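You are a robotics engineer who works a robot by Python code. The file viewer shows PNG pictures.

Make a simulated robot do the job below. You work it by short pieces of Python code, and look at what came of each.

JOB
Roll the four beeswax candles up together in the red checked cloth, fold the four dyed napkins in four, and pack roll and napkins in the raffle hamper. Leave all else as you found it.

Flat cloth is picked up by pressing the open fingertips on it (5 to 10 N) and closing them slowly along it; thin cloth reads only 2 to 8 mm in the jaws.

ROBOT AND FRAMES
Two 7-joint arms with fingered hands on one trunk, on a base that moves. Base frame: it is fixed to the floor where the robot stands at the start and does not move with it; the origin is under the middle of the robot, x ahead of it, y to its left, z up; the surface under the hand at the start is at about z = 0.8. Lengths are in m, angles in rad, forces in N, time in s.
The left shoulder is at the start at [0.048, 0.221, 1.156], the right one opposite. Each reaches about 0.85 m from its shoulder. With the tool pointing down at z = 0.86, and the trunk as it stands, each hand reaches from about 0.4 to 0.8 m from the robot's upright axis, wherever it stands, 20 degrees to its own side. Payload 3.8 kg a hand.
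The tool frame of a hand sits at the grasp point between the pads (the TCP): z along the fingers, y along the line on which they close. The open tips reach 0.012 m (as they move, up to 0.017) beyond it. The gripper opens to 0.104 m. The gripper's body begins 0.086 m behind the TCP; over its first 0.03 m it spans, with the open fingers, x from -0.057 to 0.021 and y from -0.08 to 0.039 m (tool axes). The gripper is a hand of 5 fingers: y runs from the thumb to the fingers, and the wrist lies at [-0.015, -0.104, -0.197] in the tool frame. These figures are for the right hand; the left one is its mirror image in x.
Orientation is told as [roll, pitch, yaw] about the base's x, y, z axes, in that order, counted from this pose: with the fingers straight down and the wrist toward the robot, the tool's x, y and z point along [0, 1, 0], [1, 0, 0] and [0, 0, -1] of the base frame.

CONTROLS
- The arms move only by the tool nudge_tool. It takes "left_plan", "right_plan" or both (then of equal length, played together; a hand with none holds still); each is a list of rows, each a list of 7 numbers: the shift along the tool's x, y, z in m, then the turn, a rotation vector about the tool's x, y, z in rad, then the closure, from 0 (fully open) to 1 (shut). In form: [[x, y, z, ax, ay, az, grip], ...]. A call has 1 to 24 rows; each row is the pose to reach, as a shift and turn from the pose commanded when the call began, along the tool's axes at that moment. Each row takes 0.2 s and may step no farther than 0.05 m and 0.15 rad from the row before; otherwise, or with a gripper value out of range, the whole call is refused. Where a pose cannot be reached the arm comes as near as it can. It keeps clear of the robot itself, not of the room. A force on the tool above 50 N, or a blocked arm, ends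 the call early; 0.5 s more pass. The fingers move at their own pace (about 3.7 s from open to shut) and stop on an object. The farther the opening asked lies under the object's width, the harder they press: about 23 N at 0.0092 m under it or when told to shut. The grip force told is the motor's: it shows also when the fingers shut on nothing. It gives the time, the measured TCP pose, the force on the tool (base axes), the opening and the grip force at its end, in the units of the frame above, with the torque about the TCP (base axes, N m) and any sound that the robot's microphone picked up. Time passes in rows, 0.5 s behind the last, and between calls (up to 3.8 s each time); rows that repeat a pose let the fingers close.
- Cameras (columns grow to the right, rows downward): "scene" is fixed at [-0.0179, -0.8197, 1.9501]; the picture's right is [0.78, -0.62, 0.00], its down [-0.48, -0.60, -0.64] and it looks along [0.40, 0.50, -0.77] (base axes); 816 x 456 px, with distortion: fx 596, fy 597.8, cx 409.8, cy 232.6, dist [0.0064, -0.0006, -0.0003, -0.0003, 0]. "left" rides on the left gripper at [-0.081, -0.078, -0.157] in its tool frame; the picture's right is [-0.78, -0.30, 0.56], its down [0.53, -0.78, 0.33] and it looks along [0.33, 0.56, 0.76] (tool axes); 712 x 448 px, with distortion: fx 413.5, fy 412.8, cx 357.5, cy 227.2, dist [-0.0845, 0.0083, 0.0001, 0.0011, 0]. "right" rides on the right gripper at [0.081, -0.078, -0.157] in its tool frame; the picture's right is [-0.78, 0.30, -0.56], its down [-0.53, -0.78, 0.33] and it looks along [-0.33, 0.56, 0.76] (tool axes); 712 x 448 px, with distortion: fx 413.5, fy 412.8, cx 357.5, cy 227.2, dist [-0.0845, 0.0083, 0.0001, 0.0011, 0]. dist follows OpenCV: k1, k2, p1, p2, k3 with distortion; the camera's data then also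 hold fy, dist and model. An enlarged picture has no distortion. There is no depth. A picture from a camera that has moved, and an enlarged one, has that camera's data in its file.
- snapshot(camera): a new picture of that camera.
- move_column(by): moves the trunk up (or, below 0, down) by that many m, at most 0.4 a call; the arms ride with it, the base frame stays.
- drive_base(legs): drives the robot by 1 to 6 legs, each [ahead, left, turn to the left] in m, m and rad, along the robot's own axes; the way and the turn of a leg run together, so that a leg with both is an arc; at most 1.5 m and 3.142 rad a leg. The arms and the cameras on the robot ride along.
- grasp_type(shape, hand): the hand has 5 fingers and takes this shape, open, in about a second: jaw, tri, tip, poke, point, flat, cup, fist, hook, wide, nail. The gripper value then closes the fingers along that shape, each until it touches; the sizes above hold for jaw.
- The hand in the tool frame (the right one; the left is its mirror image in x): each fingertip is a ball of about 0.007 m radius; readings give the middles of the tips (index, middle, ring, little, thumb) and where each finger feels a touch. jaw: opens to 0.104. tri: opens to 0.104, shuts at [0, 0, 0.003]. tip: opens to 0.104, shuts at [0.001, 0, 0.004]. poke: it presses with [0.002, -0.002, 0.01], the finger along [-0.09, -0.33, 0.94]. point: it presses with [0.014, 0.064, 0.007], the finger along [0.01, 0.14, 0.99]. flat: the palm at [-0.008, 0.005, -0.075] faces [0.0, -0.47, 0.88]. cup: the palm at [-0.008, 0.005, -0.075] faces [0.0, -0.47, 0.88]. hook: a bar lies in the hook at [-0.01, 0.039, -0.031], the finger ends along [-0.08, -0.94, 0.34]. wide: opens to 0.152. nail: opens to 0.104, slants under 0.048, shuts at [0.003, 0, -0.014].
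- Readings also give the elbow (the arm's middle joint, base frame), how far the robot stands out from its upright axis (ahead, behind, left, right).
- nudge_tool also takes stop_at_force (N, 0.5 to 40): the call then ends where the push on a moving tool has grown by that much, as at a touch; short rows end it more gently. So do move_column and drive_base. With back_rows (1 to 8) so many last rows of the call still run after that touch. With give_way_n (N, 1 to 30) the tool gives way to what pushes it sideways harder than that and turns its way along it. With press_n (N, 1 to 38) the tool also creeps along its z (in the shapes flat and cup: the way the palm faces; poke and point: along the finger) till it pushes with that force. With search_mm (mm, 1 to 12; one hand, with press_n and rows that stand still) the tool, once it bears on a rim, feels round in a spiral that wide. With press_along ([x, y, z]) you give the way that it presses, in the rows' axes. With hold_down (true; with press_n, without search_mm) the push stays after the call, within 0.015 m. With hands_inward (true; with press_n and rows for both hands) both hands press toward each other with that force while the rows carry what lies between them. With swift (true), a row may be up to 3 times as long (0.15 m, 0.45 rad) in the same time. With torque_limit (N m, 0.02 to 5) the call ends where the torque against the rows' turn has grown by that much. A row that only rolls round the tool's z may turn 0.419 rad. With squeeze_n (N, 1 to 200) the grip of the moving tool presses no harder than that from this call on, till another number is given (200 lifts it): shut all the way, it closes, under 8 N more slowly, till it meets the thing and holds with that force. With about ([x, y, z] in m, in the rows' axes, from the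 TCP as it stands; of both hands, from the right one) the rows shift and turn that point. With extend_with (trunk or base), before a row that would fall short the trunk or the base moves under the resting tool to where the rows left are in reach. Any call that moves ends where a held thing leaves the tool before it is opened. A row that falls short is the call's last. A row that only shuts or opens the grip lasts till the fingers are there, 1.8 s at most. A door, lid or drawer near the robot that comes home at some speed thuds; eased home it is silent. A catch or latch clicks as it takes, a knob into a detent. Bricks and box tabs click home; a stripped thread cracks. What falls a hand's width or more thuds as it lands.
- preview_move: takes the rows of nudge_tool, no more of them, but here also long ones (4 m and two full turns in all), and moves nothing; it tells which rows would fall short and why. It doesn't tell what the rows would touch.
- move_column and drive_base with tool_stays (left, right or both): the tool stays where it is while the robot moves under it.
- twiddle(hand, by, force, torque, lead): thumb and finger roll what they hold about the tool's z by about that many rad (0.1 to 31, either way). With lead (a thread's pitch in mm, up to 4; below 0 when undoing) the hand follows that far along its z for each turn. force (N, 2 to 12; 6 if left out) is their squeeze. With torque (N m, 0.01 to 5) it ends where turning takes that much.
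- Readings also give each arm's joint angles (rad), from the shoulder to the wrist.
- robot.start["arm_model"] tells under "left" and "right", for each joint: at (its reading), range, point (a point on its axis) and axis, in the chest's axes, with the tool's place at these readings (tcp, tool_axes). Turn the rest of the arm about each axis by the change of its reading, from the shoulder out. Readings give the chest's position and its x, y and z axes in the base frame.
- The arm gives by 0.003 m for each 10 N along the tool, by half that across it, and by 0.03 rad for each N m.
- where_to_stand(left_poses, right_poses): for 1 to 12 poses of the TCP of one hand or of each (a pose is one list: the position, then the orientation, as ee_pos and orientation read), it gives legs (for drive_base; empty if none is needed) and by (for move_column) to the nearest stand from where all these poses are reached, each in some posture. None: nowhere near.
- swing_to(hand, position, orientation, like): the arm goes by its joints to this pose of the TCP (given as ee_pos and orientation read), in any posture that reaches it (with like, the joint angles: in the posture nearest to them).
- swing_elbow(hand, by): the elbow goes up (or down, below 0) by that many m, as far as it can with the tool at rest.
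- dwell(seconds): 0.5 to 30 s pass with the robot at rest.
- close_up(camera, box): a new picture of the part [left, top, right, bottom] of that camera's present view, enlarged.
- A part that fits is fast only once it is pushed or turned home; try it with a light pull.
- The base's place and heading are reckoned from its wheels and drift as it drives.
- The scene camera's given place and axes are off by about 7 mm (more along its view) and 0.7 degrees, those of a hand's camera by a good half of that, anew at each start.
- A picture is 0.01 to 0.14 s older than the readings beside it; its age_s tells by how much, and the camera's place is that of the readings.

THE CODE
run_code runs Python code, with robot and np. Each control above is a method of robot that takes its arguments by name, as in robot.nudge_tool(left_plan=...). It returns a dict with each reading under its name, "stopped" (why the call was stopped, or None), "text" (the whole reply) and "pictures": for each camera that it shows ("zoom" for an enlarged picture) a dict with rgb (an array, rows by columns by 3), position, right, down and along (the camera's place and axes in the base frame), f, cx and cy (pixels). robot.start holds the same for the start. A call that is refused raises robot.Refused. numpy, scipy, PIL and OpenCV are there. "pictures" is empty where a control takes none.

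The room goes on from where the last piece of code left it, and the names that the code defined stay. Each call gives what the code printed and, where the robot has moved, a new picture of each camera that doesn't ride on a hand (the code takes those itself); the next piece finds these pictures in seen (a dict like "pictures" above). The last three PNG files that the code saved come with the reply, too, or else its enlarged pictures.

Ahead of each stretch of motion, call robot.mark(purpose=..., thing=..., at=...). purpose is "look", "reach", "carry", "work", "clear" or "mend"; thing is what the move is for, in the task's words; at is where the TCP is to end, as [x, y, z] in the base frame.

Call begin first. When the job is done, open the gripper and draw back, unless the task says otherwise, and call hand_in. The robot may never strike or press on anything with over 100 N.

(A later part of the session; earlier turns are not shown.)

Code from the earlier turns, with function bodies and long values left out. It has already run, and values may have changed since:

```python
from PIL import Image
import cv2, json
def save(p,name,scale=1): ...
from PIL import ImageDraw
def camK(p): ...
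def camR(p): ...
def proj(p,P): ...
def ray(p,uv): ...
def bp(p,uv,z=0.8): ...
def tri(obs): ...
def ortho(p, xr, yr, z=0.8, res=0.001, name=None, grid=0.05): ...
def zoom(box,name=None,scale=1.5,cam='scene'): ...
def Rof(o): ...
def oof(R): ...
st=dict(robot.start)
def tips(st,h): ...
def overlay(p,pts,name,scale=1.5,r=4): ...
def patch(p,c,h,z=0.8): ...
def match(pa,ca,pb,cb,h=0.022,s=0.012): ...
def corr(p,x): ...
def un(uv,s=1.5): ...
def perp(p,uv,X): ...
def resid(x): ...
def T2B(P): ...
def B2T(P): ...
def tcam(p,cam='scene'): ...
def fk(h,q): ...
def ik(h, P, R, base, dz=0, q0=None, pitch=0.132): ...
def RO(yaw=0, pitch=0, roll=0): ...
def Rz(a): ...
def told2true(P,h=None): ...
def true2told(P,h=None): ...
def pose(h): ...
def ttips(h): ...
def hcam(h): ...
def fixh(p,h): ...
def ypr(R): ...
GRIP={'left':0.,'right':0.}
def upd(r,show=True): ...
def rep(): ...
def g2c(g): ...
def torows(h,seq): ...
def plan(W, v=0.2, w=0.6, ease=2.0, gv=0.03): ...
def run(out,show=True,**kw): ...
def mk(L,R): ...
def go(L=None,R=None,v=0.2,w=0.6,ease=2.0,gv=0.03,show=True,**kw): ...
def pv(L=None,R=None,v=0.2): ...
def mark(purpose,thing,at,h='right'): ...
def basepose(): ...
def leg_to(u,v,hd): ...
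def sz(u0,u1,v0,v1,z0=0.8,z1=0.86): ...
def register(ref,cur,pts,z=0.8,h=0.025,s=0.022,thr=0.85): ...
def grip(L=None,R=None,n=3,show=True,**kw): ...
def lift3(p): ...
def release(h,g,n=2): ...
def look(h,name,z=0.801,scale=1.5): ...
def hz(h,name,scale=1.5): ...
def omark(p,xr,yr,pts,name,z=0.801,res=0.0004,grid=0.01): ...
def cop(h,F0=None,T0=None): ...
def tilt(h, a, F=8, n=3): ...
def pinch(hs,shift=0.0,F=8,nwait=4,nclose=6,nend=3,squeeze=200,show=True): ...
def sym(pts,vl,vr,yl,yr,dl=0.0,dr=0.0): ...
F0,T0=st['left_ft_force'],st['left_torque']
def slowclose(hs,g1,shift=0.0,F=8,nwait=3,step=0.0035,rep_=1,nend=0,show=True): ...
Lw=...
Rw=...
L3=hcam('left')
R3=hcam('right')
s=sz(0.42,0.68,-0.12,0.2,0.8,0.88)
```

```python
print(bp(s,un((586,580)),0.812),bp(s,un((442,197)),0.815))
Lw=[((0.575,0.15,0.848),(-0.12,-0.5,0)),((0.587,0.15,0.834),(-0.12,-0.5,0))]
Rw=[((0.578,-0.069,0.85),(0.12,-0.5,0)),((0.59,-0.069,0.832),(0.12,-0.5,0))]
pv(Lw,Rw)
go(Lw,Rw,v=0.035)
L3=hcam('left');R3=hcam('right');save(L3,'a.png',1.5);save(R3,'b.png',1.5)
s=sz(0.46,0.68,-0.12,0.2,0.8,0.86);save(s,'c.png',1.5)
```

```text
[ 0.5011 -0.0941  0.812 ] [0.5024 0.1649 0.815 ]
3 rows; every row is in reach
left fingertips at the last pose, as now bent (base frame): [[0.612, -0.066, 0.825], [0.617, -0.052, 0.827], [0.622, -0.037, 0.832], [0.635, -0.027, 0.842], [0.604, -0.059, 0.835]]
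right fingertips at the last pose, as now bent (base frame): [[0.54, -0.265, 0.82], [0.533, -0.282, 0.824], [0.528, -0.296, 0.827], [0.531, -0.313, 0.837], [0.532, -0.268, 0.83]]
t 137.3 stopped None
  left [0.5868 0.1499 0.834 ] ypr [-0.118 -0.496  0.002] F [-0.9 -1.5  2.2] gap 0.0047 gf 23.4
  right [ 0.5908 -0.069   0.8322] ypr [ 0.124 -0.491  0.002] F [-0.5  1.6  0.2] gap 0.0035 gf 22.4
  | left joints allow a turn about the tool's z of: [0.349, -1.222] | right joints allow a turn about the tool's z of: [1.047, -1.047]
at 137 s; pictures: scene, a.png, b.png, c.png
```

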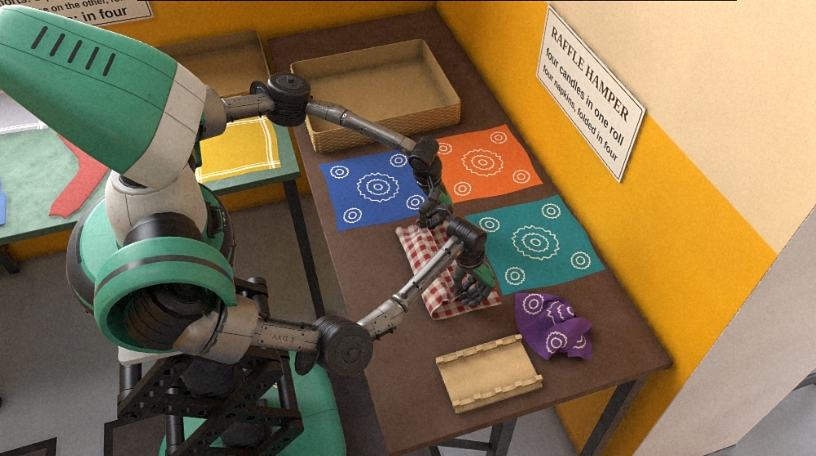

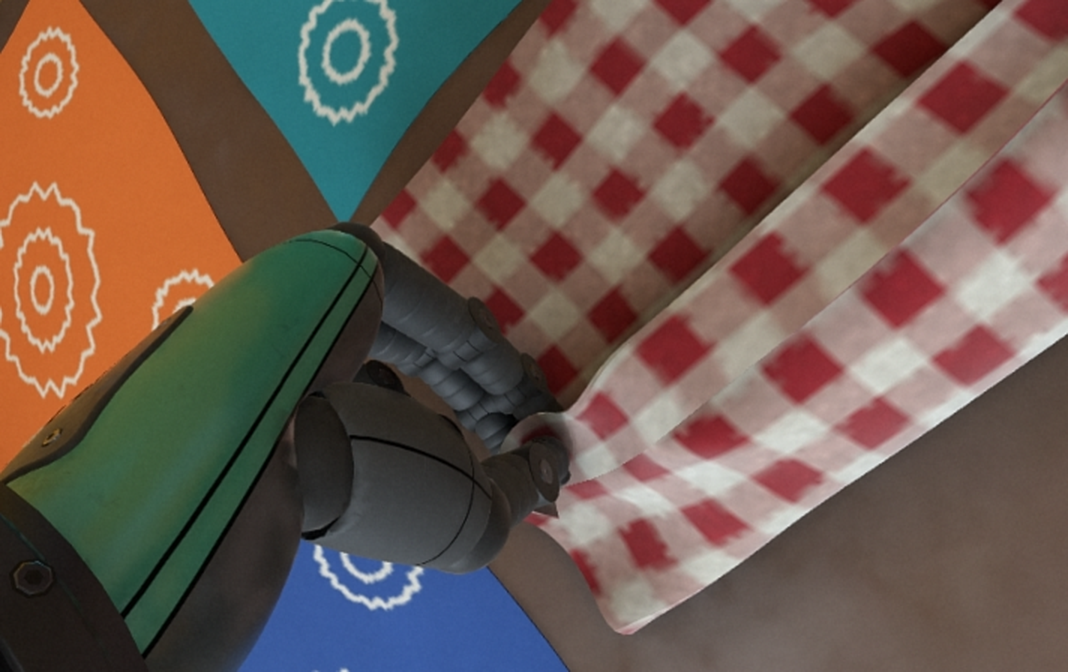

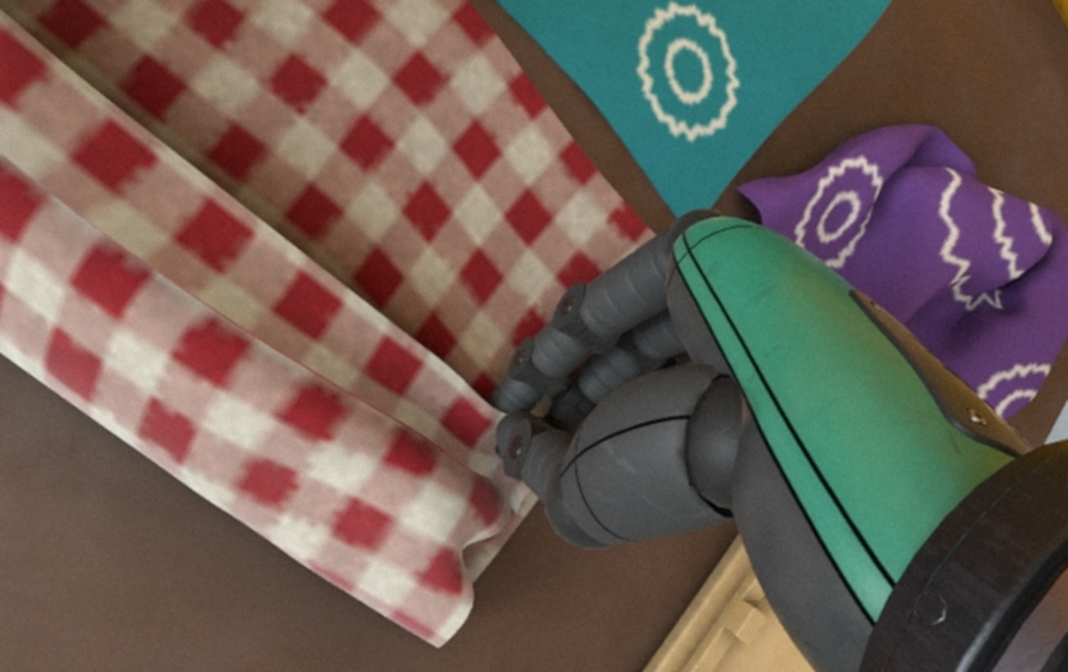

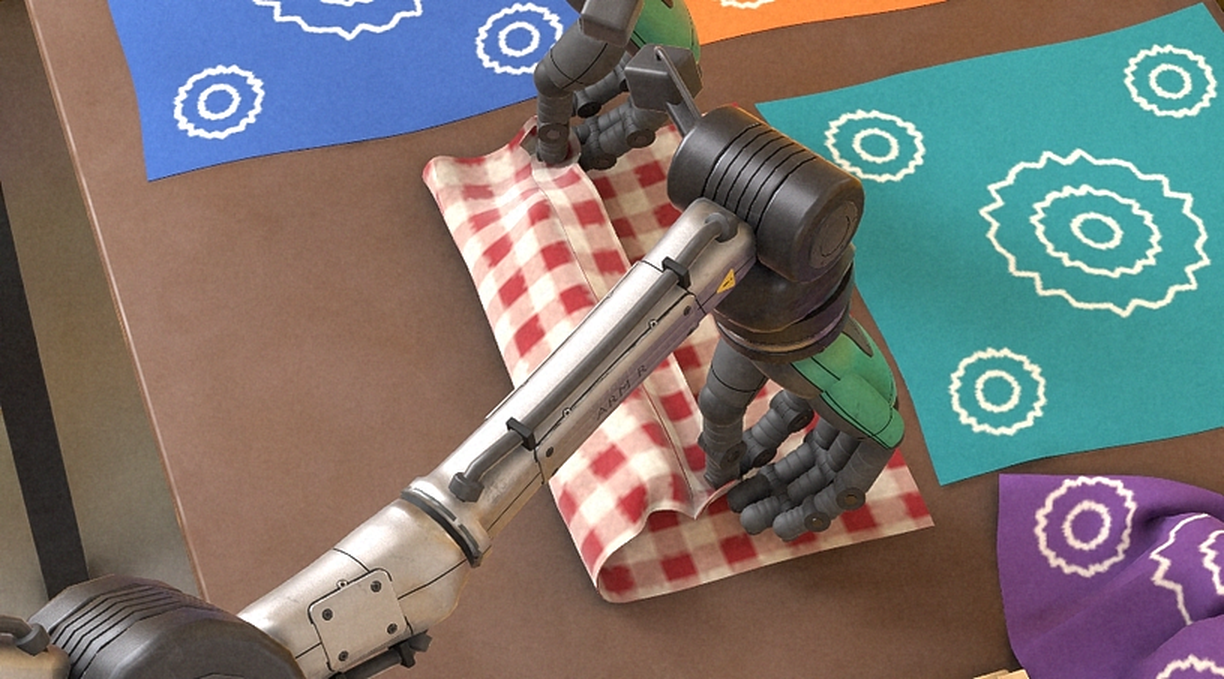

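```python
Lw=[((0.587,0.149,0.826),(-0.12,-0.5,0))];Rw=[((0.588,-0.068,0.823),(0.12,-0.5,0))]
go(Lw,Rw,v=0.03,show=False)
mark('clear','red checked cloth',(0.65,-0.07,0.86))
Lw=[((0.597,0.149,0.826),None,0.026),((0.625,0.15,0.842),(-0.12,-0.35,0),0.036),((0.655,0.153,0.86),(-0.12,-0.1,0),0.05)]
Rw=[((0.598,-0.068,0.823),None,0.026),((0.625,-0.069,0.84),(0.12,-0.35,0),0.036),((0.655,-0.072,0.86),(0.12,-0.1,0),0.05)]
pv(Lw,Rw)
go(Lw,Rw,v=0.07,gv=0.026)
L3=hcam('left');R3=hcam('right');save(L3,'a.png',1.5);save(R3,'b.png',1.5)
s=sz(0.46,0.68,-0.12,0.2,0.8,0.86);save(s,'c.png',1.5)
```

```text
10 rows; every row is in reach
left fingertips at the last pose, as now bent (base frame): [[0.677, -0.091, 0.855], [0.684, -0.075, 0.855], [0.687, -0.057, 0.859], [0.696, -0.046, 0.871], [0.669, -0.08, 0.86]]
right fingertips at the last pose, as now bent (base frame): [[0.602, -0.29, 0.851], [0.594, -0.307, 0.853], [0.588, -0.321, 0.856], [0.587, -0.337, 0.868], [0.591, -0.293, 0.857]]
t 141.5 stopped None
  left [0.6552 0.1529 0.8599] ypr [-0.12  -0.106 -0.002] F [-0.2  0.2  0.4] gap 0.0485 gf 0.0
  right [ 0.6546 -0.0719  0.8602] ypr [ 0.126 -0.105  0.007] F [-0.5  0.4 -0.3] gap 0.0485 gf 0.0
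  | left joints allow a turn about the tool's z of: [0.349, -1.396] | right joints allow a turn about the tool's z of: [1.396, -1.222]
at 142 s; pictures: scene, a.png, b.png, c.png
```

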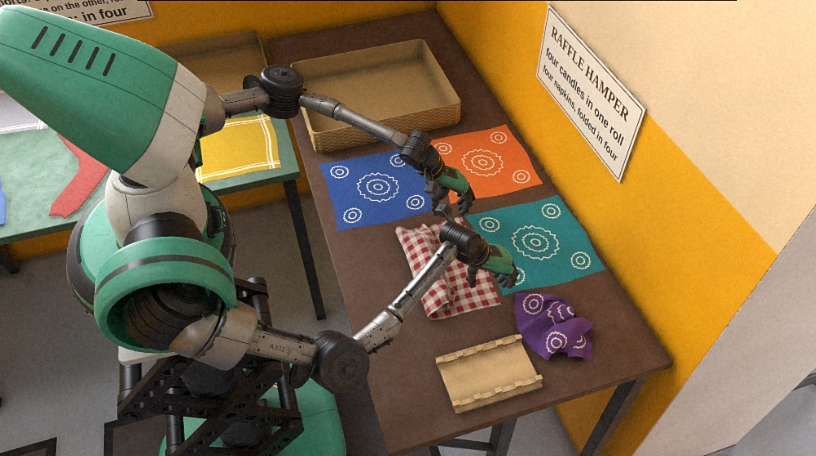

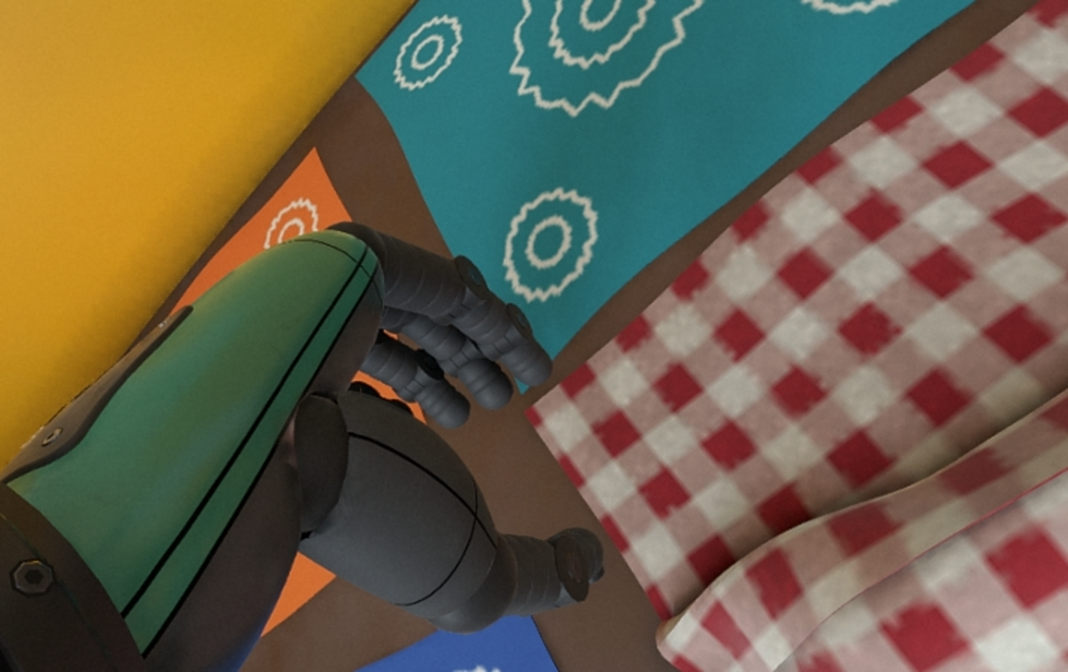

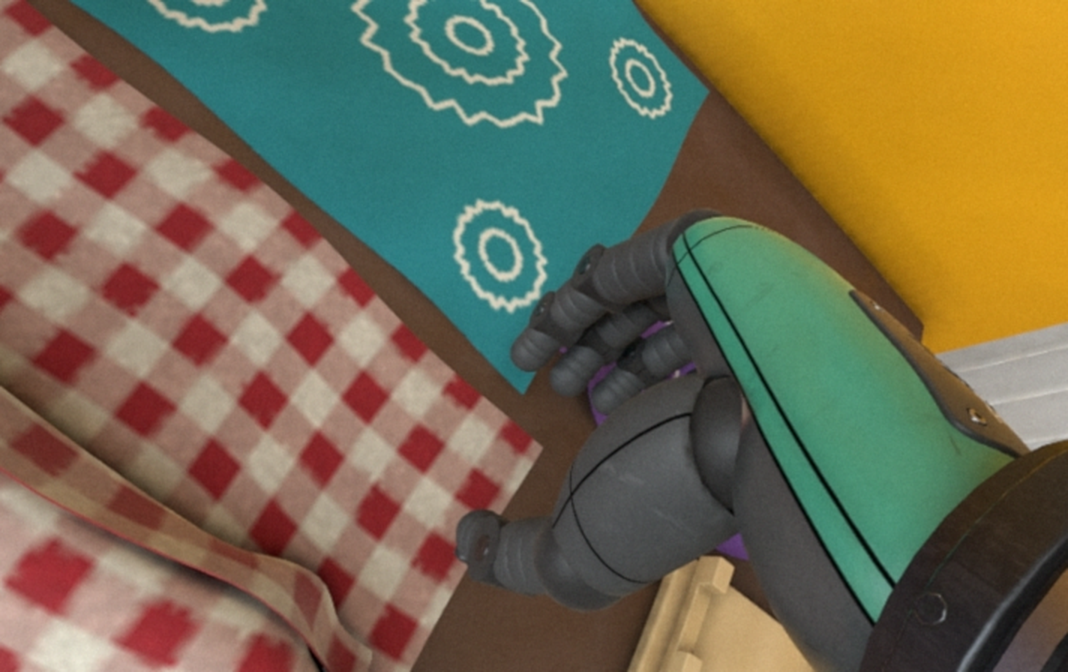

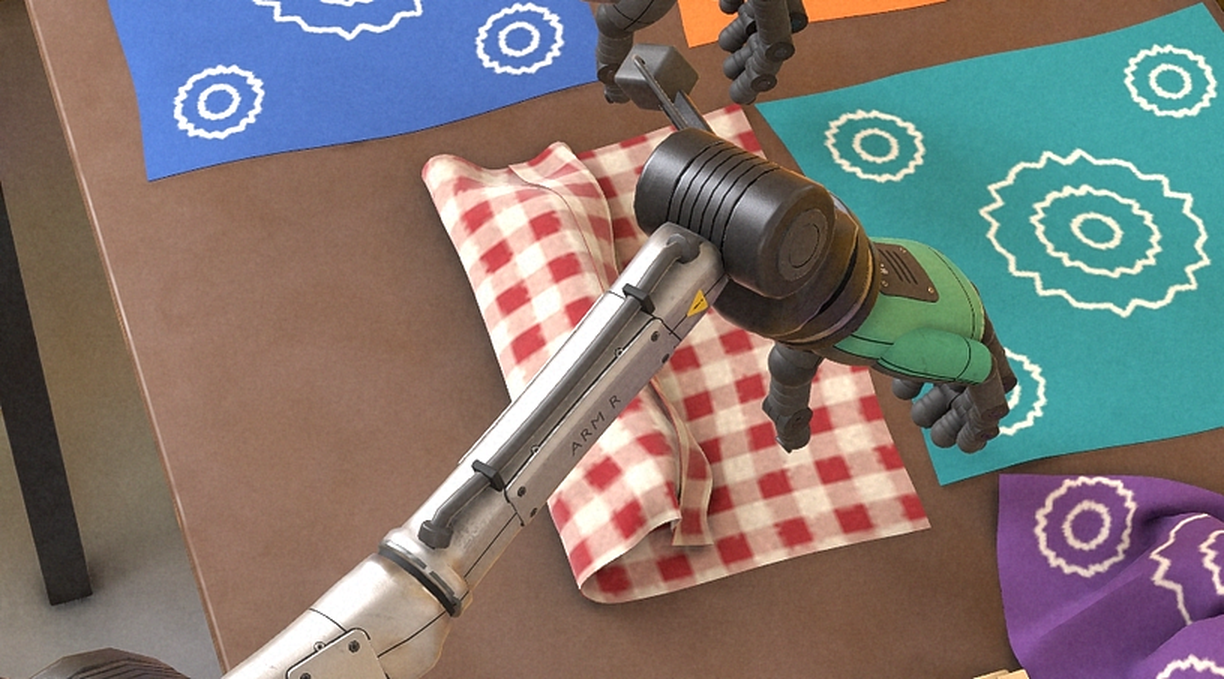

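```python
s=tcam(zoom([400,270,480,330]));
pts=[(u,-0.055,z) for u,z in[(0.516,0.8115),(0.537,0.8115),(0.558,0.8115),(0.5475,0.830)]]+[(u,-0.095,0.801) for u in(0.50,0.52,0.54,0.56,0.58,0.6)]
overlay(s,pts,'a.png')
s2=tcam(zoom([385,205,465,265]));save(s2,'b.png',1.5)
print(tri([(s,un((0,0)))]*1+[(R3,un((0,0)))])[0] if False else '')
ortho(R3,(0.48,0.72),(-0.12,0.2),z=0.801,res=0.0004,name='c.png',grid=0.02)
```

```text
at 142 s; pictures: a.png, b.png, c.png
```

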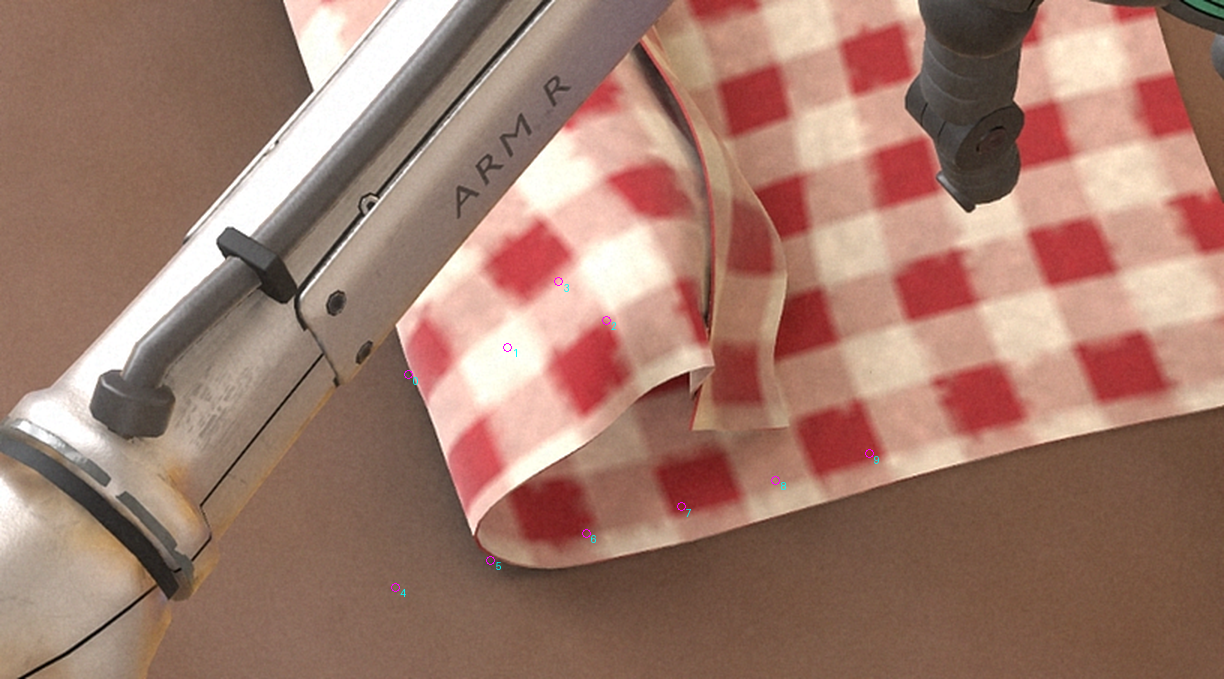

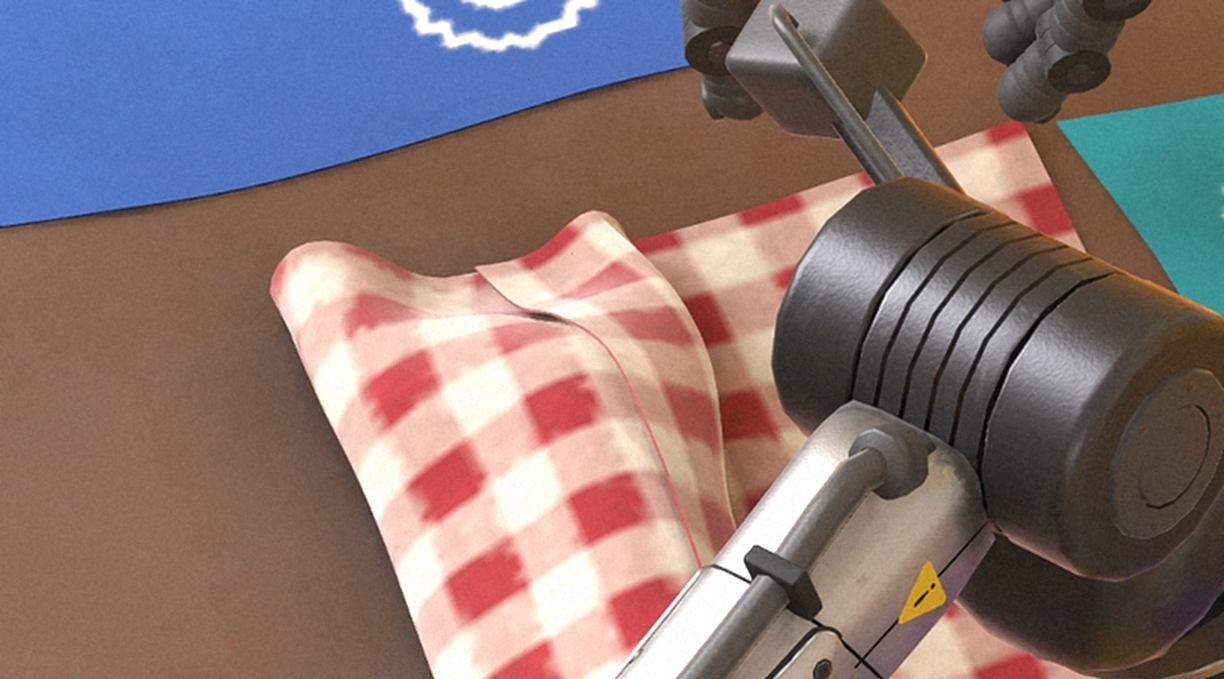

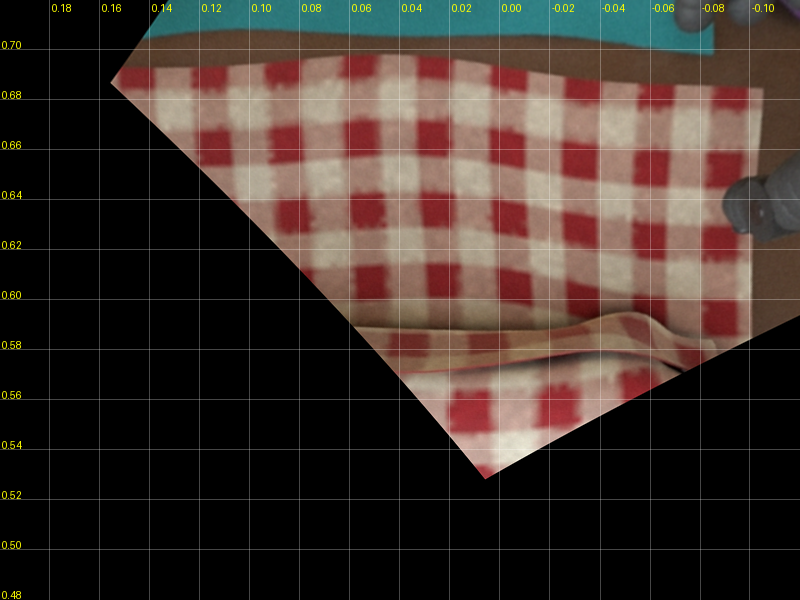

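```python
def vcam(h,P,R):
    sx=1 if h=='right' else -1
    return dict(position=np.array(P)+R@np.array([0.081*sx,-0.078,-0.157]),right=R@np.array([-0.78,0.30*sx,-0.56*sx]),down=R@np.array([-0.53*sx,-0.78,0.33]),along=R@np.array([-0.33*sx,0.56,0.76]),f=413.5,cx=357.5,cy=227.2,dist=[-0.0845,0.0083,0,0,0])
for P,e in [((0.50,0.25,0.88),(-0.3,-0.1,-0.5)),((0.50,0.25,0.88),(-0.3,0,-0.6)),((0.52,0.24,0.88),(-0.2,0,-0.7))]:
    c=vcam('left',P,RO(*e));print(c['position'],proj(c,np.array([[0.5,0.17,0.8],[0.55,0.13,0.83],[0.55,0.04,0.84],[0.55,-0.09,0.82],[0.69,0.04,0.8]])).round())
    pv([((0.6,0.22,0.88),(-0.2,-0.05,-0.2)),(P,e)],[((0.62,-0.04,0.89),(0.06,0.1,0),0.07),((0.548,0.04,0.875),(0,0.4,0),0.09)])
```

```text
[0.4439 0.2717 1.0635] [[467. 269.]
 [467. 165.]
 [561.  95.]
 [653.  46.]
 [431.  43.]]
8 rows; every row is in reach
left fingertips at the last pose, as now bent (base frame): [[0.579, 0.04, 0.876], [0.589, 0.052, 0.868], [0.599, 0.065, 0.863], [0.612, 0.079, 0.867], [0.533, 0.084, 0.88]]
right fingertips at the last pose, as now bent (base frame): [[0.561, -0.157, 0.879], [0.555, -0.173, 0.879], [0.548, -0.188, 0.883], [0.54, -0.201, 0.895], [0.502, -0.142, 0.855]]
[0.4319 0.2939 1.0553] [[459. 289.]
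 [460. 189.]
 [548. 130.]
 [630.  94.]
 [425.  83.]]
8 rows; left hand would fall short: row 7, 8 (row 7: joint 7 at its end (1 is at the shoulder); short by 0.008 m and 0.035 rad; another posture of the arm reaches the last pose; with extend_with the robot looks for a place from which the rows are in reach)
left fingertips at the last pose, as now bent (base frame): [[0.58, 0.04, 0.88], [0.589, 0.05, 0.87], [0.6, 0.063, 0.864], [0.612, 0.077, 0.866], [0.532, 0.084, 0.877]]
right fingertips at the last pose, as now bent (base frame): [[0.561, -0.157, 0.879], [0.555, -0.173, 0.879], [0.548, -0.188, 0.883], [0.54, -0.201, 0.895], [0.502, -0.142, 0.855]]
[0.4513 0.2939 1.0523] [[459. 337.]
 [474. 233.]
 [569. 184.]
 [651. 156.]
 [447. 116.]]
9 rows; left hand would fall short: row 9 (row 9: joint 7 at its end (1 is at the shoulder); short by 0.005 m and 0.035 rad; another posture of the arm reaches the last pose; with extend_with the robot looks for a place from which the rows are in reach)
left fingertips at the last pose, as now bent (base frame): [[0.597, 0.026, 0.881], [0.605, 0.036, 0.87], [0.614, 0.049, 0.862], [0.625, 0.065, 0.861], [0.546, 0.064, 0.877]]
right fingertips at the last pose, as now bent (base frame): [[0.561, -0.157, 0.879], [0.555, -0.173, 0.879], [0.548, -0.188, 0.883], [0.54, -0.201, 0.895], [0.502, -0.142, 0.855]]
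at 142 s; pictures: scene
```

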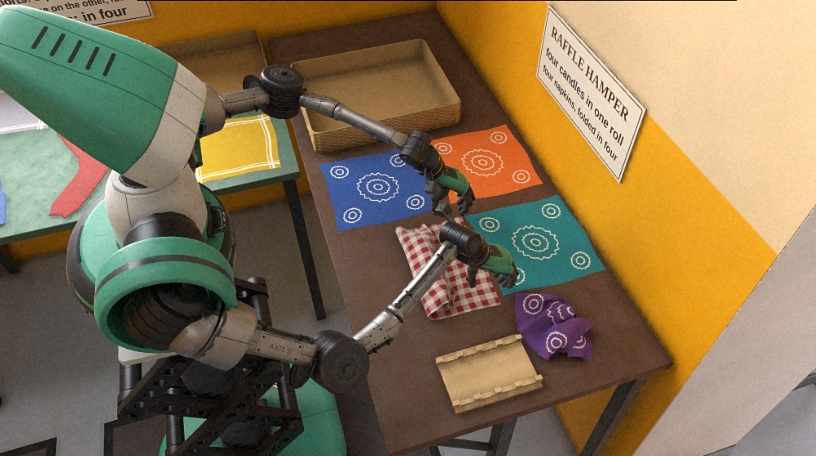

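```python
mark('reach','candles in the red checked cloth',(0.548,0.04,0.826))
go([((0.6,0.22,0.88),(-0.2,-0.05,-0.2)),((0.52,0.25,0.88),(-0.2,-0.1,-0.58))],[((0.62,-0.04,0.89),(0.06,0.1,0),0.07),((0.548,0.04,0.877),(0,0.4,0),0.09)],gv=0.026)
L3=hcam('left');R3=hcam('right');save(L3,'a.png',1.5);save(R3,'b.png',1.5)
s=sz(0.48,0.66,-0.12,0.2,0.8,0.86);save(s,'c.png',1.5)
```

```text
t 143.8 stopped None
  left [0.5204 0.25   0.8804] ypr [-0.201 -0.1   -0.578] F [-0.3  0.4  0.4] gap 0.0488 gf 0.1
  right [0.5483 0.0405 0.8757] ypr [-0.     0.405 -0.005] F [-0.1  0.1 -0.5] gap 0.091 gf 0.0
  | left joints allow a turn about the tool's z of: [0.0, -3.142] | right joints allow a turn about the tool's z of: [0.873, -4.363]
at 144 s; pictures: scene, a.png, b.png, c.png
```

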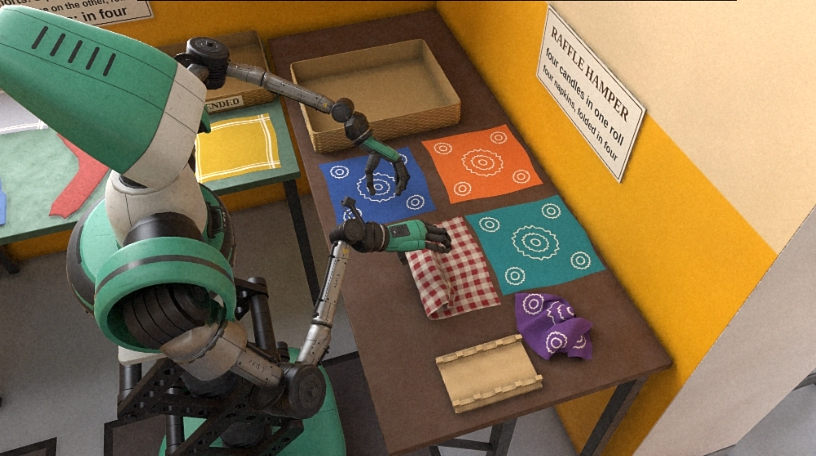

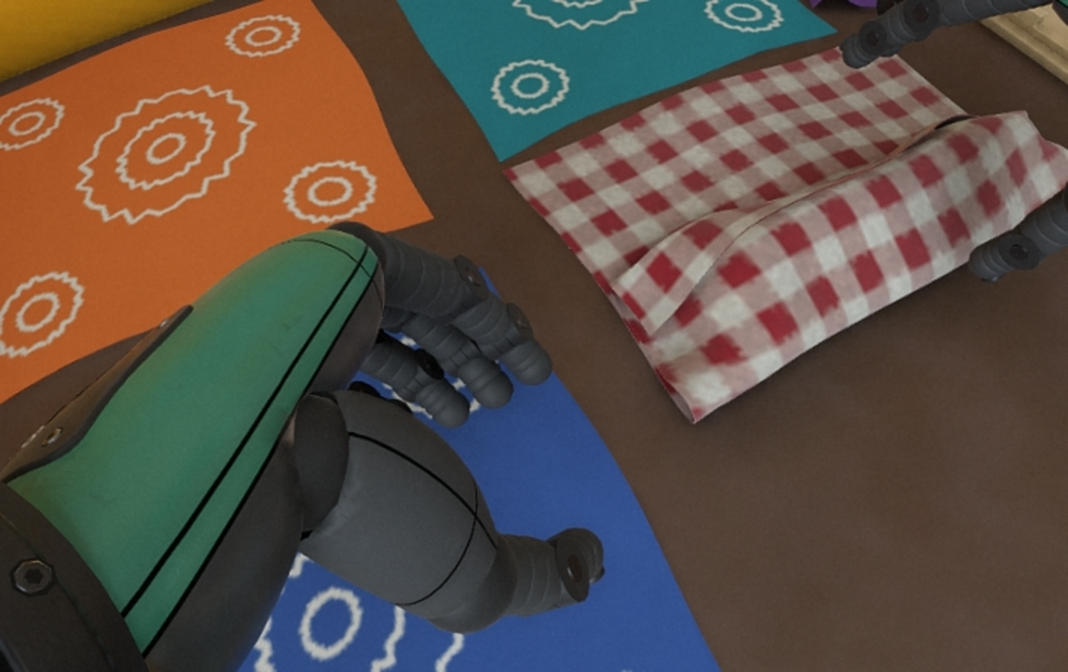

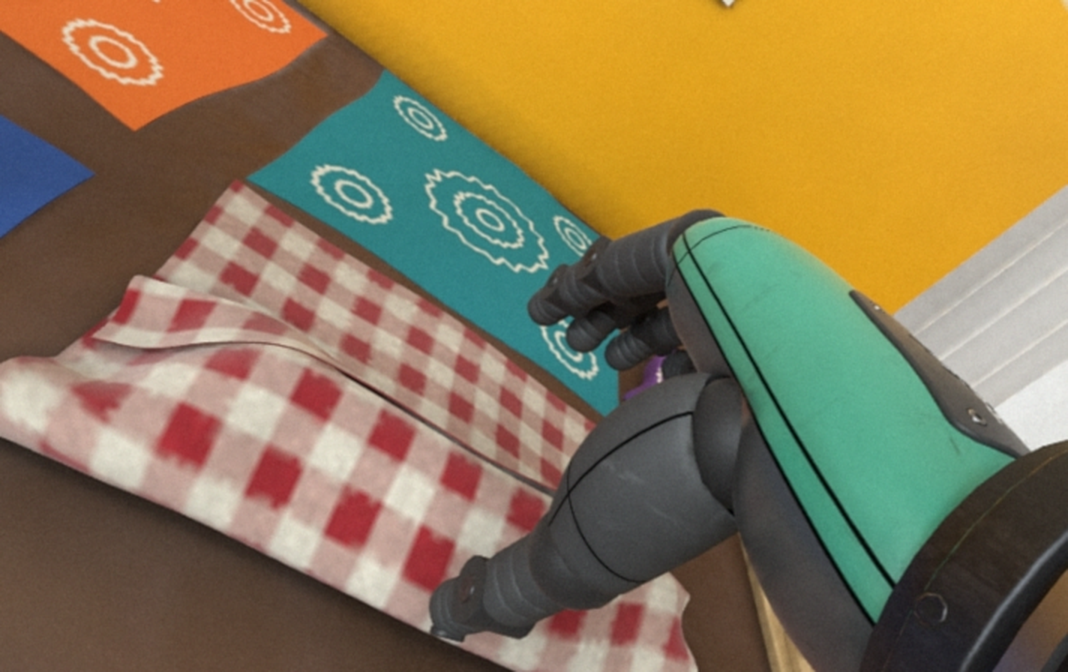

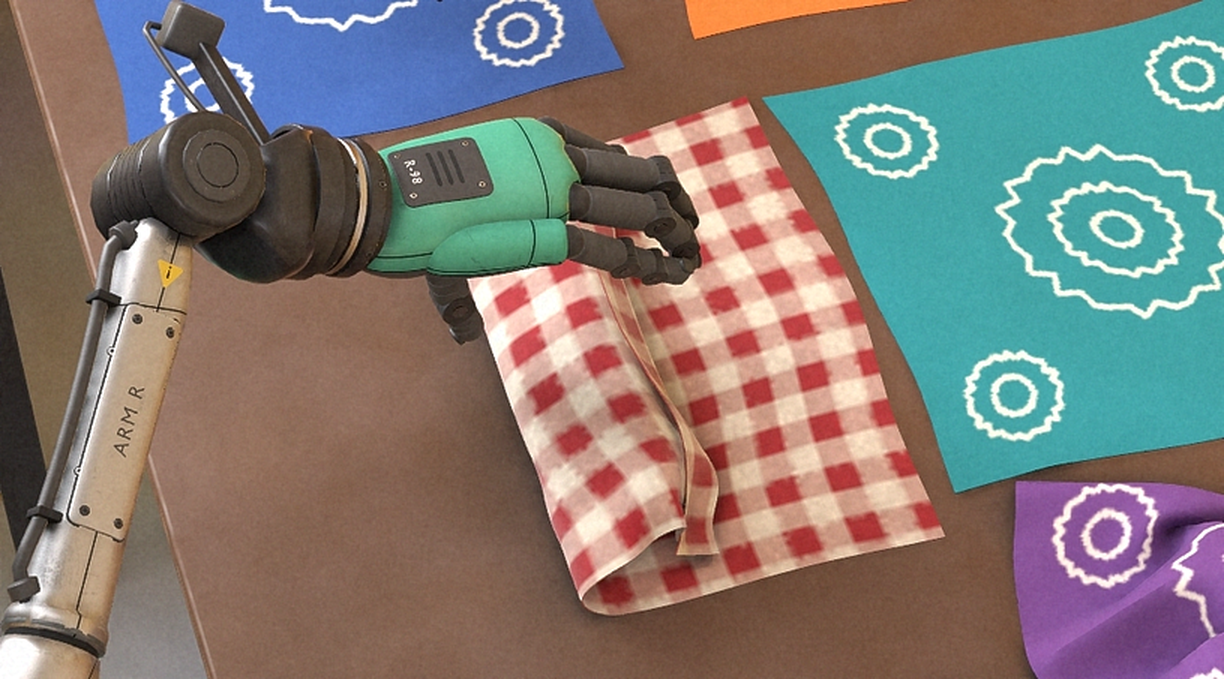

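```python
def sweep(cams,xr,yr,zs,res=0.001,win=(9,41)):
    sc=[]
    for z in zs:
        Is=[np.asarray(ortho(c,xr,yr,z=z,res=res,grid=0)).astype(np.float32) for c in cams]
        G=[I[...,1]/(I.sum(2)+1e-3) for I in Is]
        b=lambda A:cv2.blur(A,(win[1],win[0]))
        t=0;n=0
        for i in range(len(G)):
            for j in range(i):
                A,B=G[i],G[j];ma,mb=b(A),b(B)
                t=t+(b(A*B)-ma*mb)/np.sqrt(np.maximum((b(A*A)-ma*ma)*(b(B*B)-mb*mb),1e-12));n+=1
        sc.append(t/n)
    return np.array(sc)
def section(cams,v,name=None,ur=(0.47,0.64),zr=(0.79,0.87),w=0.03):
    zs=np.arange(zr[0],zr[1],0.001)
    sc=sweep(cams,ur,(v-w-0.001,v+w+0.001),zs,win=(5,int(w*2000)+1))
    M=sc[:,::-1,sc.shape[2]//2][::-1]
    im=(np.clip(M,0,1)**4*255).astype(np.uint8);I=Image.fromarray(im).resize((im.shape[1]*6,im.shape[0]*6)).convert('RGB');d=ImageDraw.Draw(I,'RGBA')
    for u in np.arange(ur[0],ur[1],0.01): d.line([((u-ur[0])*6000,0),((u-ur[0])*6000,I.height)],fill=(255,255,0,60));d.text(((u-ur[0])*6000+2,2),'%.2f'%u,fill='yellow')
    for z in np.arange(zr[0],zr[1],0.01): d.line([(0,(zr[1]-z)*6000),(I.width,(zr[1]-z)*6000)],fill=(255,255,0,60));d.text((2,(zr[1]-z)*6000-10),'%.2f'%z,fill='yellow')
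    if name:I.save(name)
section([L3,R3],0.085,'a.png');section([L3,s],-0.005,'b.png')
```

```text
at 144 s; pictures: a.png, b.png
```

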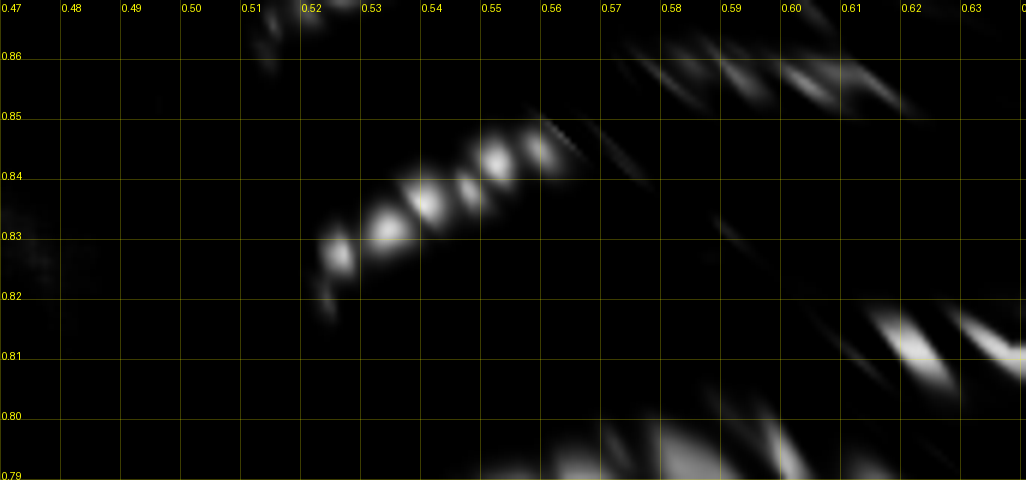

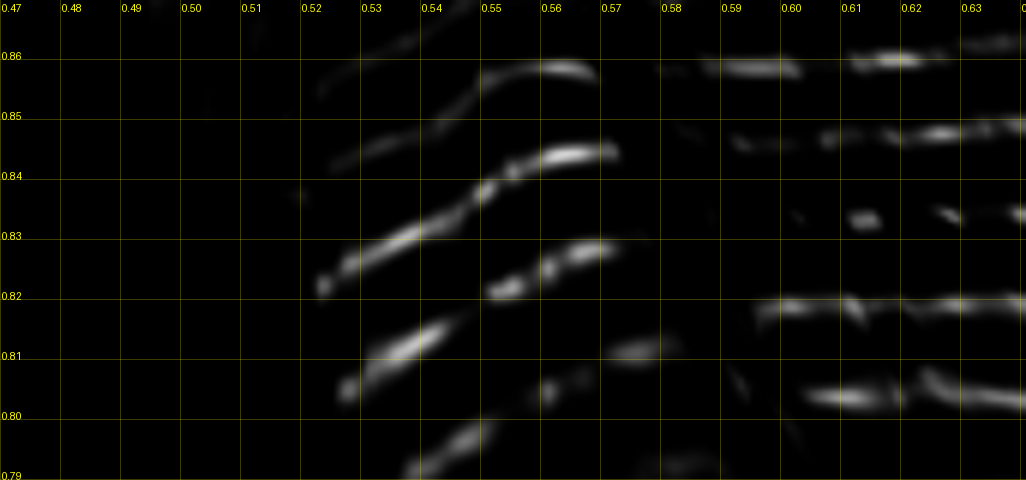

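```python
mark('reach','candles in the red checked cloth',(0.49,0.045,0.82))
upd(robot.grasp_type(shape='flat',hand='right'));GRIP['right']=0.
print(st['right_fingertips'],ttips('right'))
s=sz(0.40,0.70,-0.05,0.2,0.8,0.95);overlay(s,list(ttips('right')),'c.png')
L3=hcam('left');R3=hcam('right');save(L3,'a.png',1.5);save(R3,'b.png',1.5)
```

```text
t 144.7 stopped None
  left [0.5203 0.2505 0.8797] ypr [-0.201 -0.1   -0.576] F [-0.4  0.3  0.3] gap 0.0488 gf 0.1
  right [0.5484 0.0404 0.8758] ypr [ 0.002  0.403 -0.005] F [ 0.2  0.1 -0.4] gap 0.096 gf 0.2
[[0.0119, 0.0938, -0.0213], [-0.011, 0.1041, -0.0175], [-0.0319, 0.0921, -0.0194], [-0.0531, 0.0716, -0.0307], [0.0458, 0.0528, -0.0465]] [[ 0.6264  0.0525  0.9321]
 [ 0.6373  0.0296  0.9328]
 [ 0.6255  0.0087  0.9299]
 [ 0.6022 -0.0125  0.9324]
 [ 0.5788  0.0865  0.9391]]
at 145 s; pictures: scene, c.png, a.png, b.png
```

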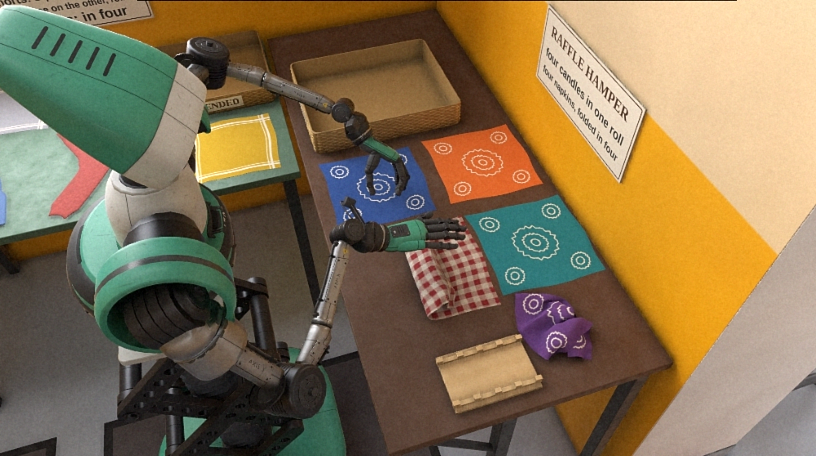

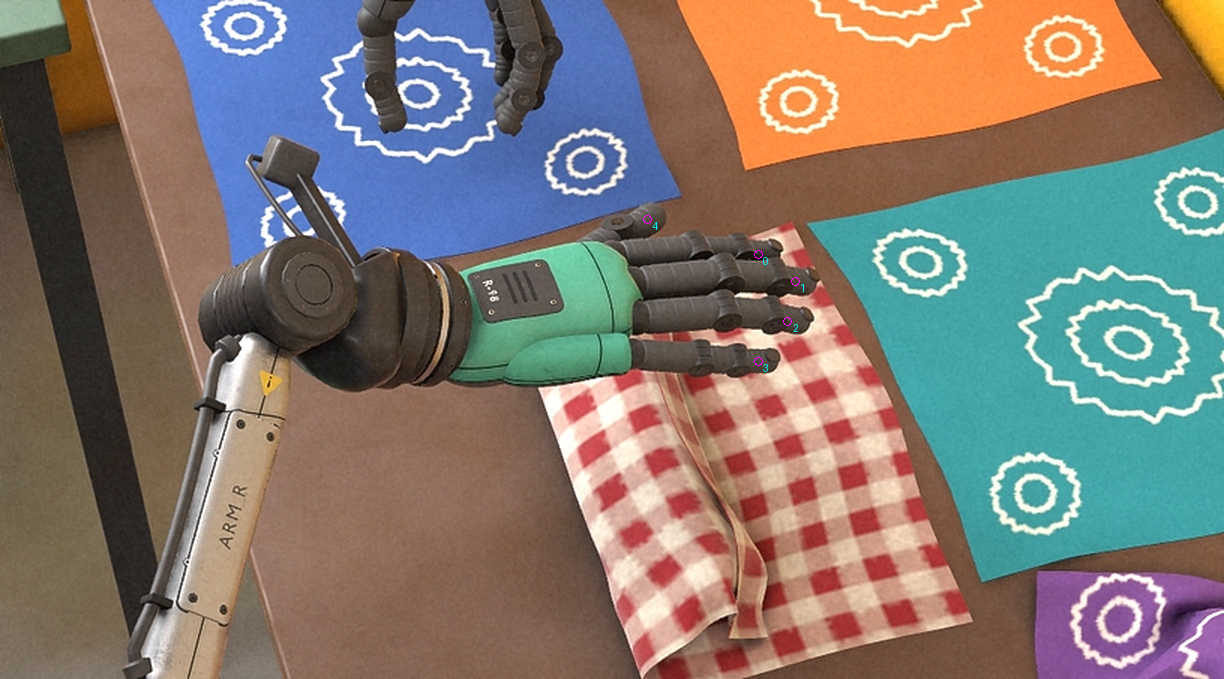

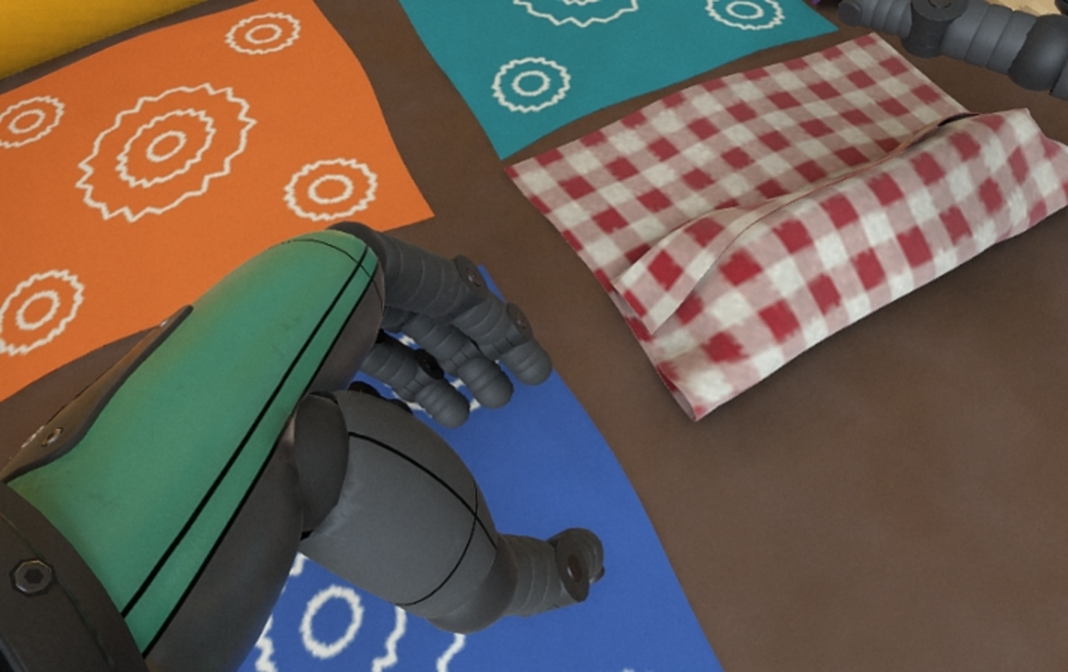

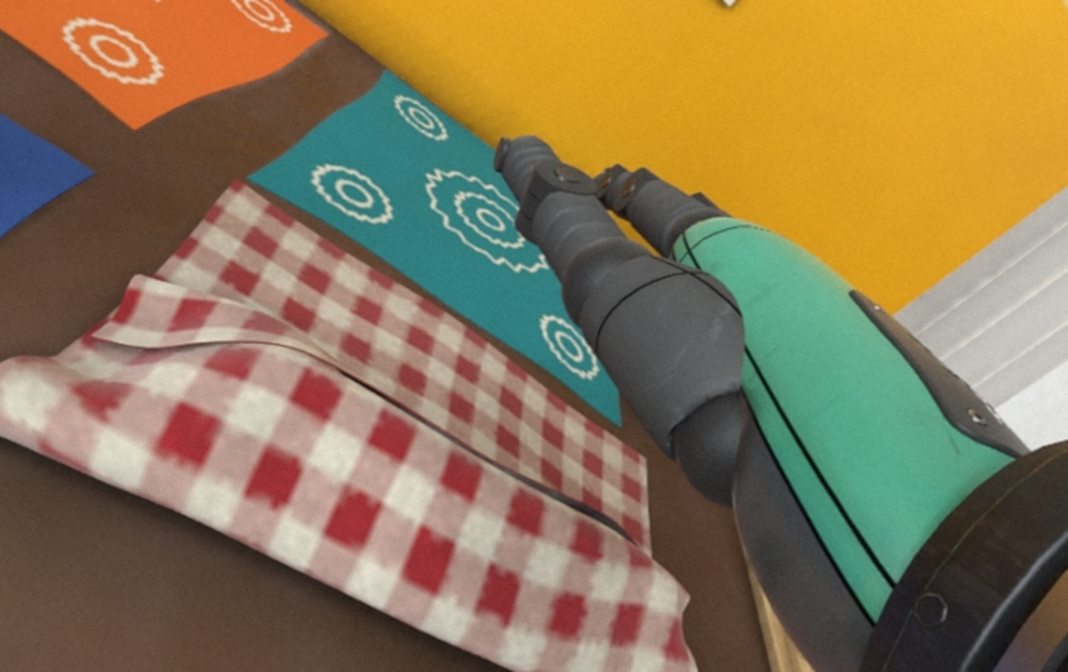

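```python
Rw=[((0.512,0.052,0.82),(0,0.53,0)),((0.5,0.055,0.789),(0,0.55,0))]
pv(R=Rw+[((0.62,0.055,0.775),),((0.74,0.055,0.775),)])
go(R=Rw,v=[0.1,0.05])
print(ttips('right'),st['right_elbow'])
L3=hcam('left');R3=hcam('right');save(L3,'a.png',1.5);save(R3,'b.png',1.5)
s=sz(0.44,0.70,-0.12,0.2,0.8,0.86);save(s,'c.png',1.5)
```

```text
11 rows; every row is in reach
right fingertips at the last pose, as now bent (base frame): [[0.783, -0.217, 0.838], [0.785, -0.242, 0.84], [0.768, -0.258, 0.836], [0.738, -0.27, 0.835], [0.75, -0.169, 0.838]]
t 146.8 stopped None
  left [0.5203 0.2505 0.8797] ypr [-0.201 -0.1   -0.576] F [-0.3  0.3  0.2] gap 0.0488 gf 0.0
  right [0.5    0.0547 0.7889] ypr [ 0.002  0.546 -0.002] F [ 0.  -0.1 -0.4] gap 0.0 gf 0.1
  | right joints allow a turn about the tool's z of: [1.047, -1.92]
[[ 0.5691  0.0666  0.8595]
 [ 0.5805  0.044   0.8552]
 [ 0.571   0.0226  0.8602]
 [ 0.5467 -0.      0.8592]
 [ 0.5243  0.0958  0.8587]] [0.06, -0.2891, 0.931]
at 147 s; pictures: scene, a.png, b.png, c.png
```

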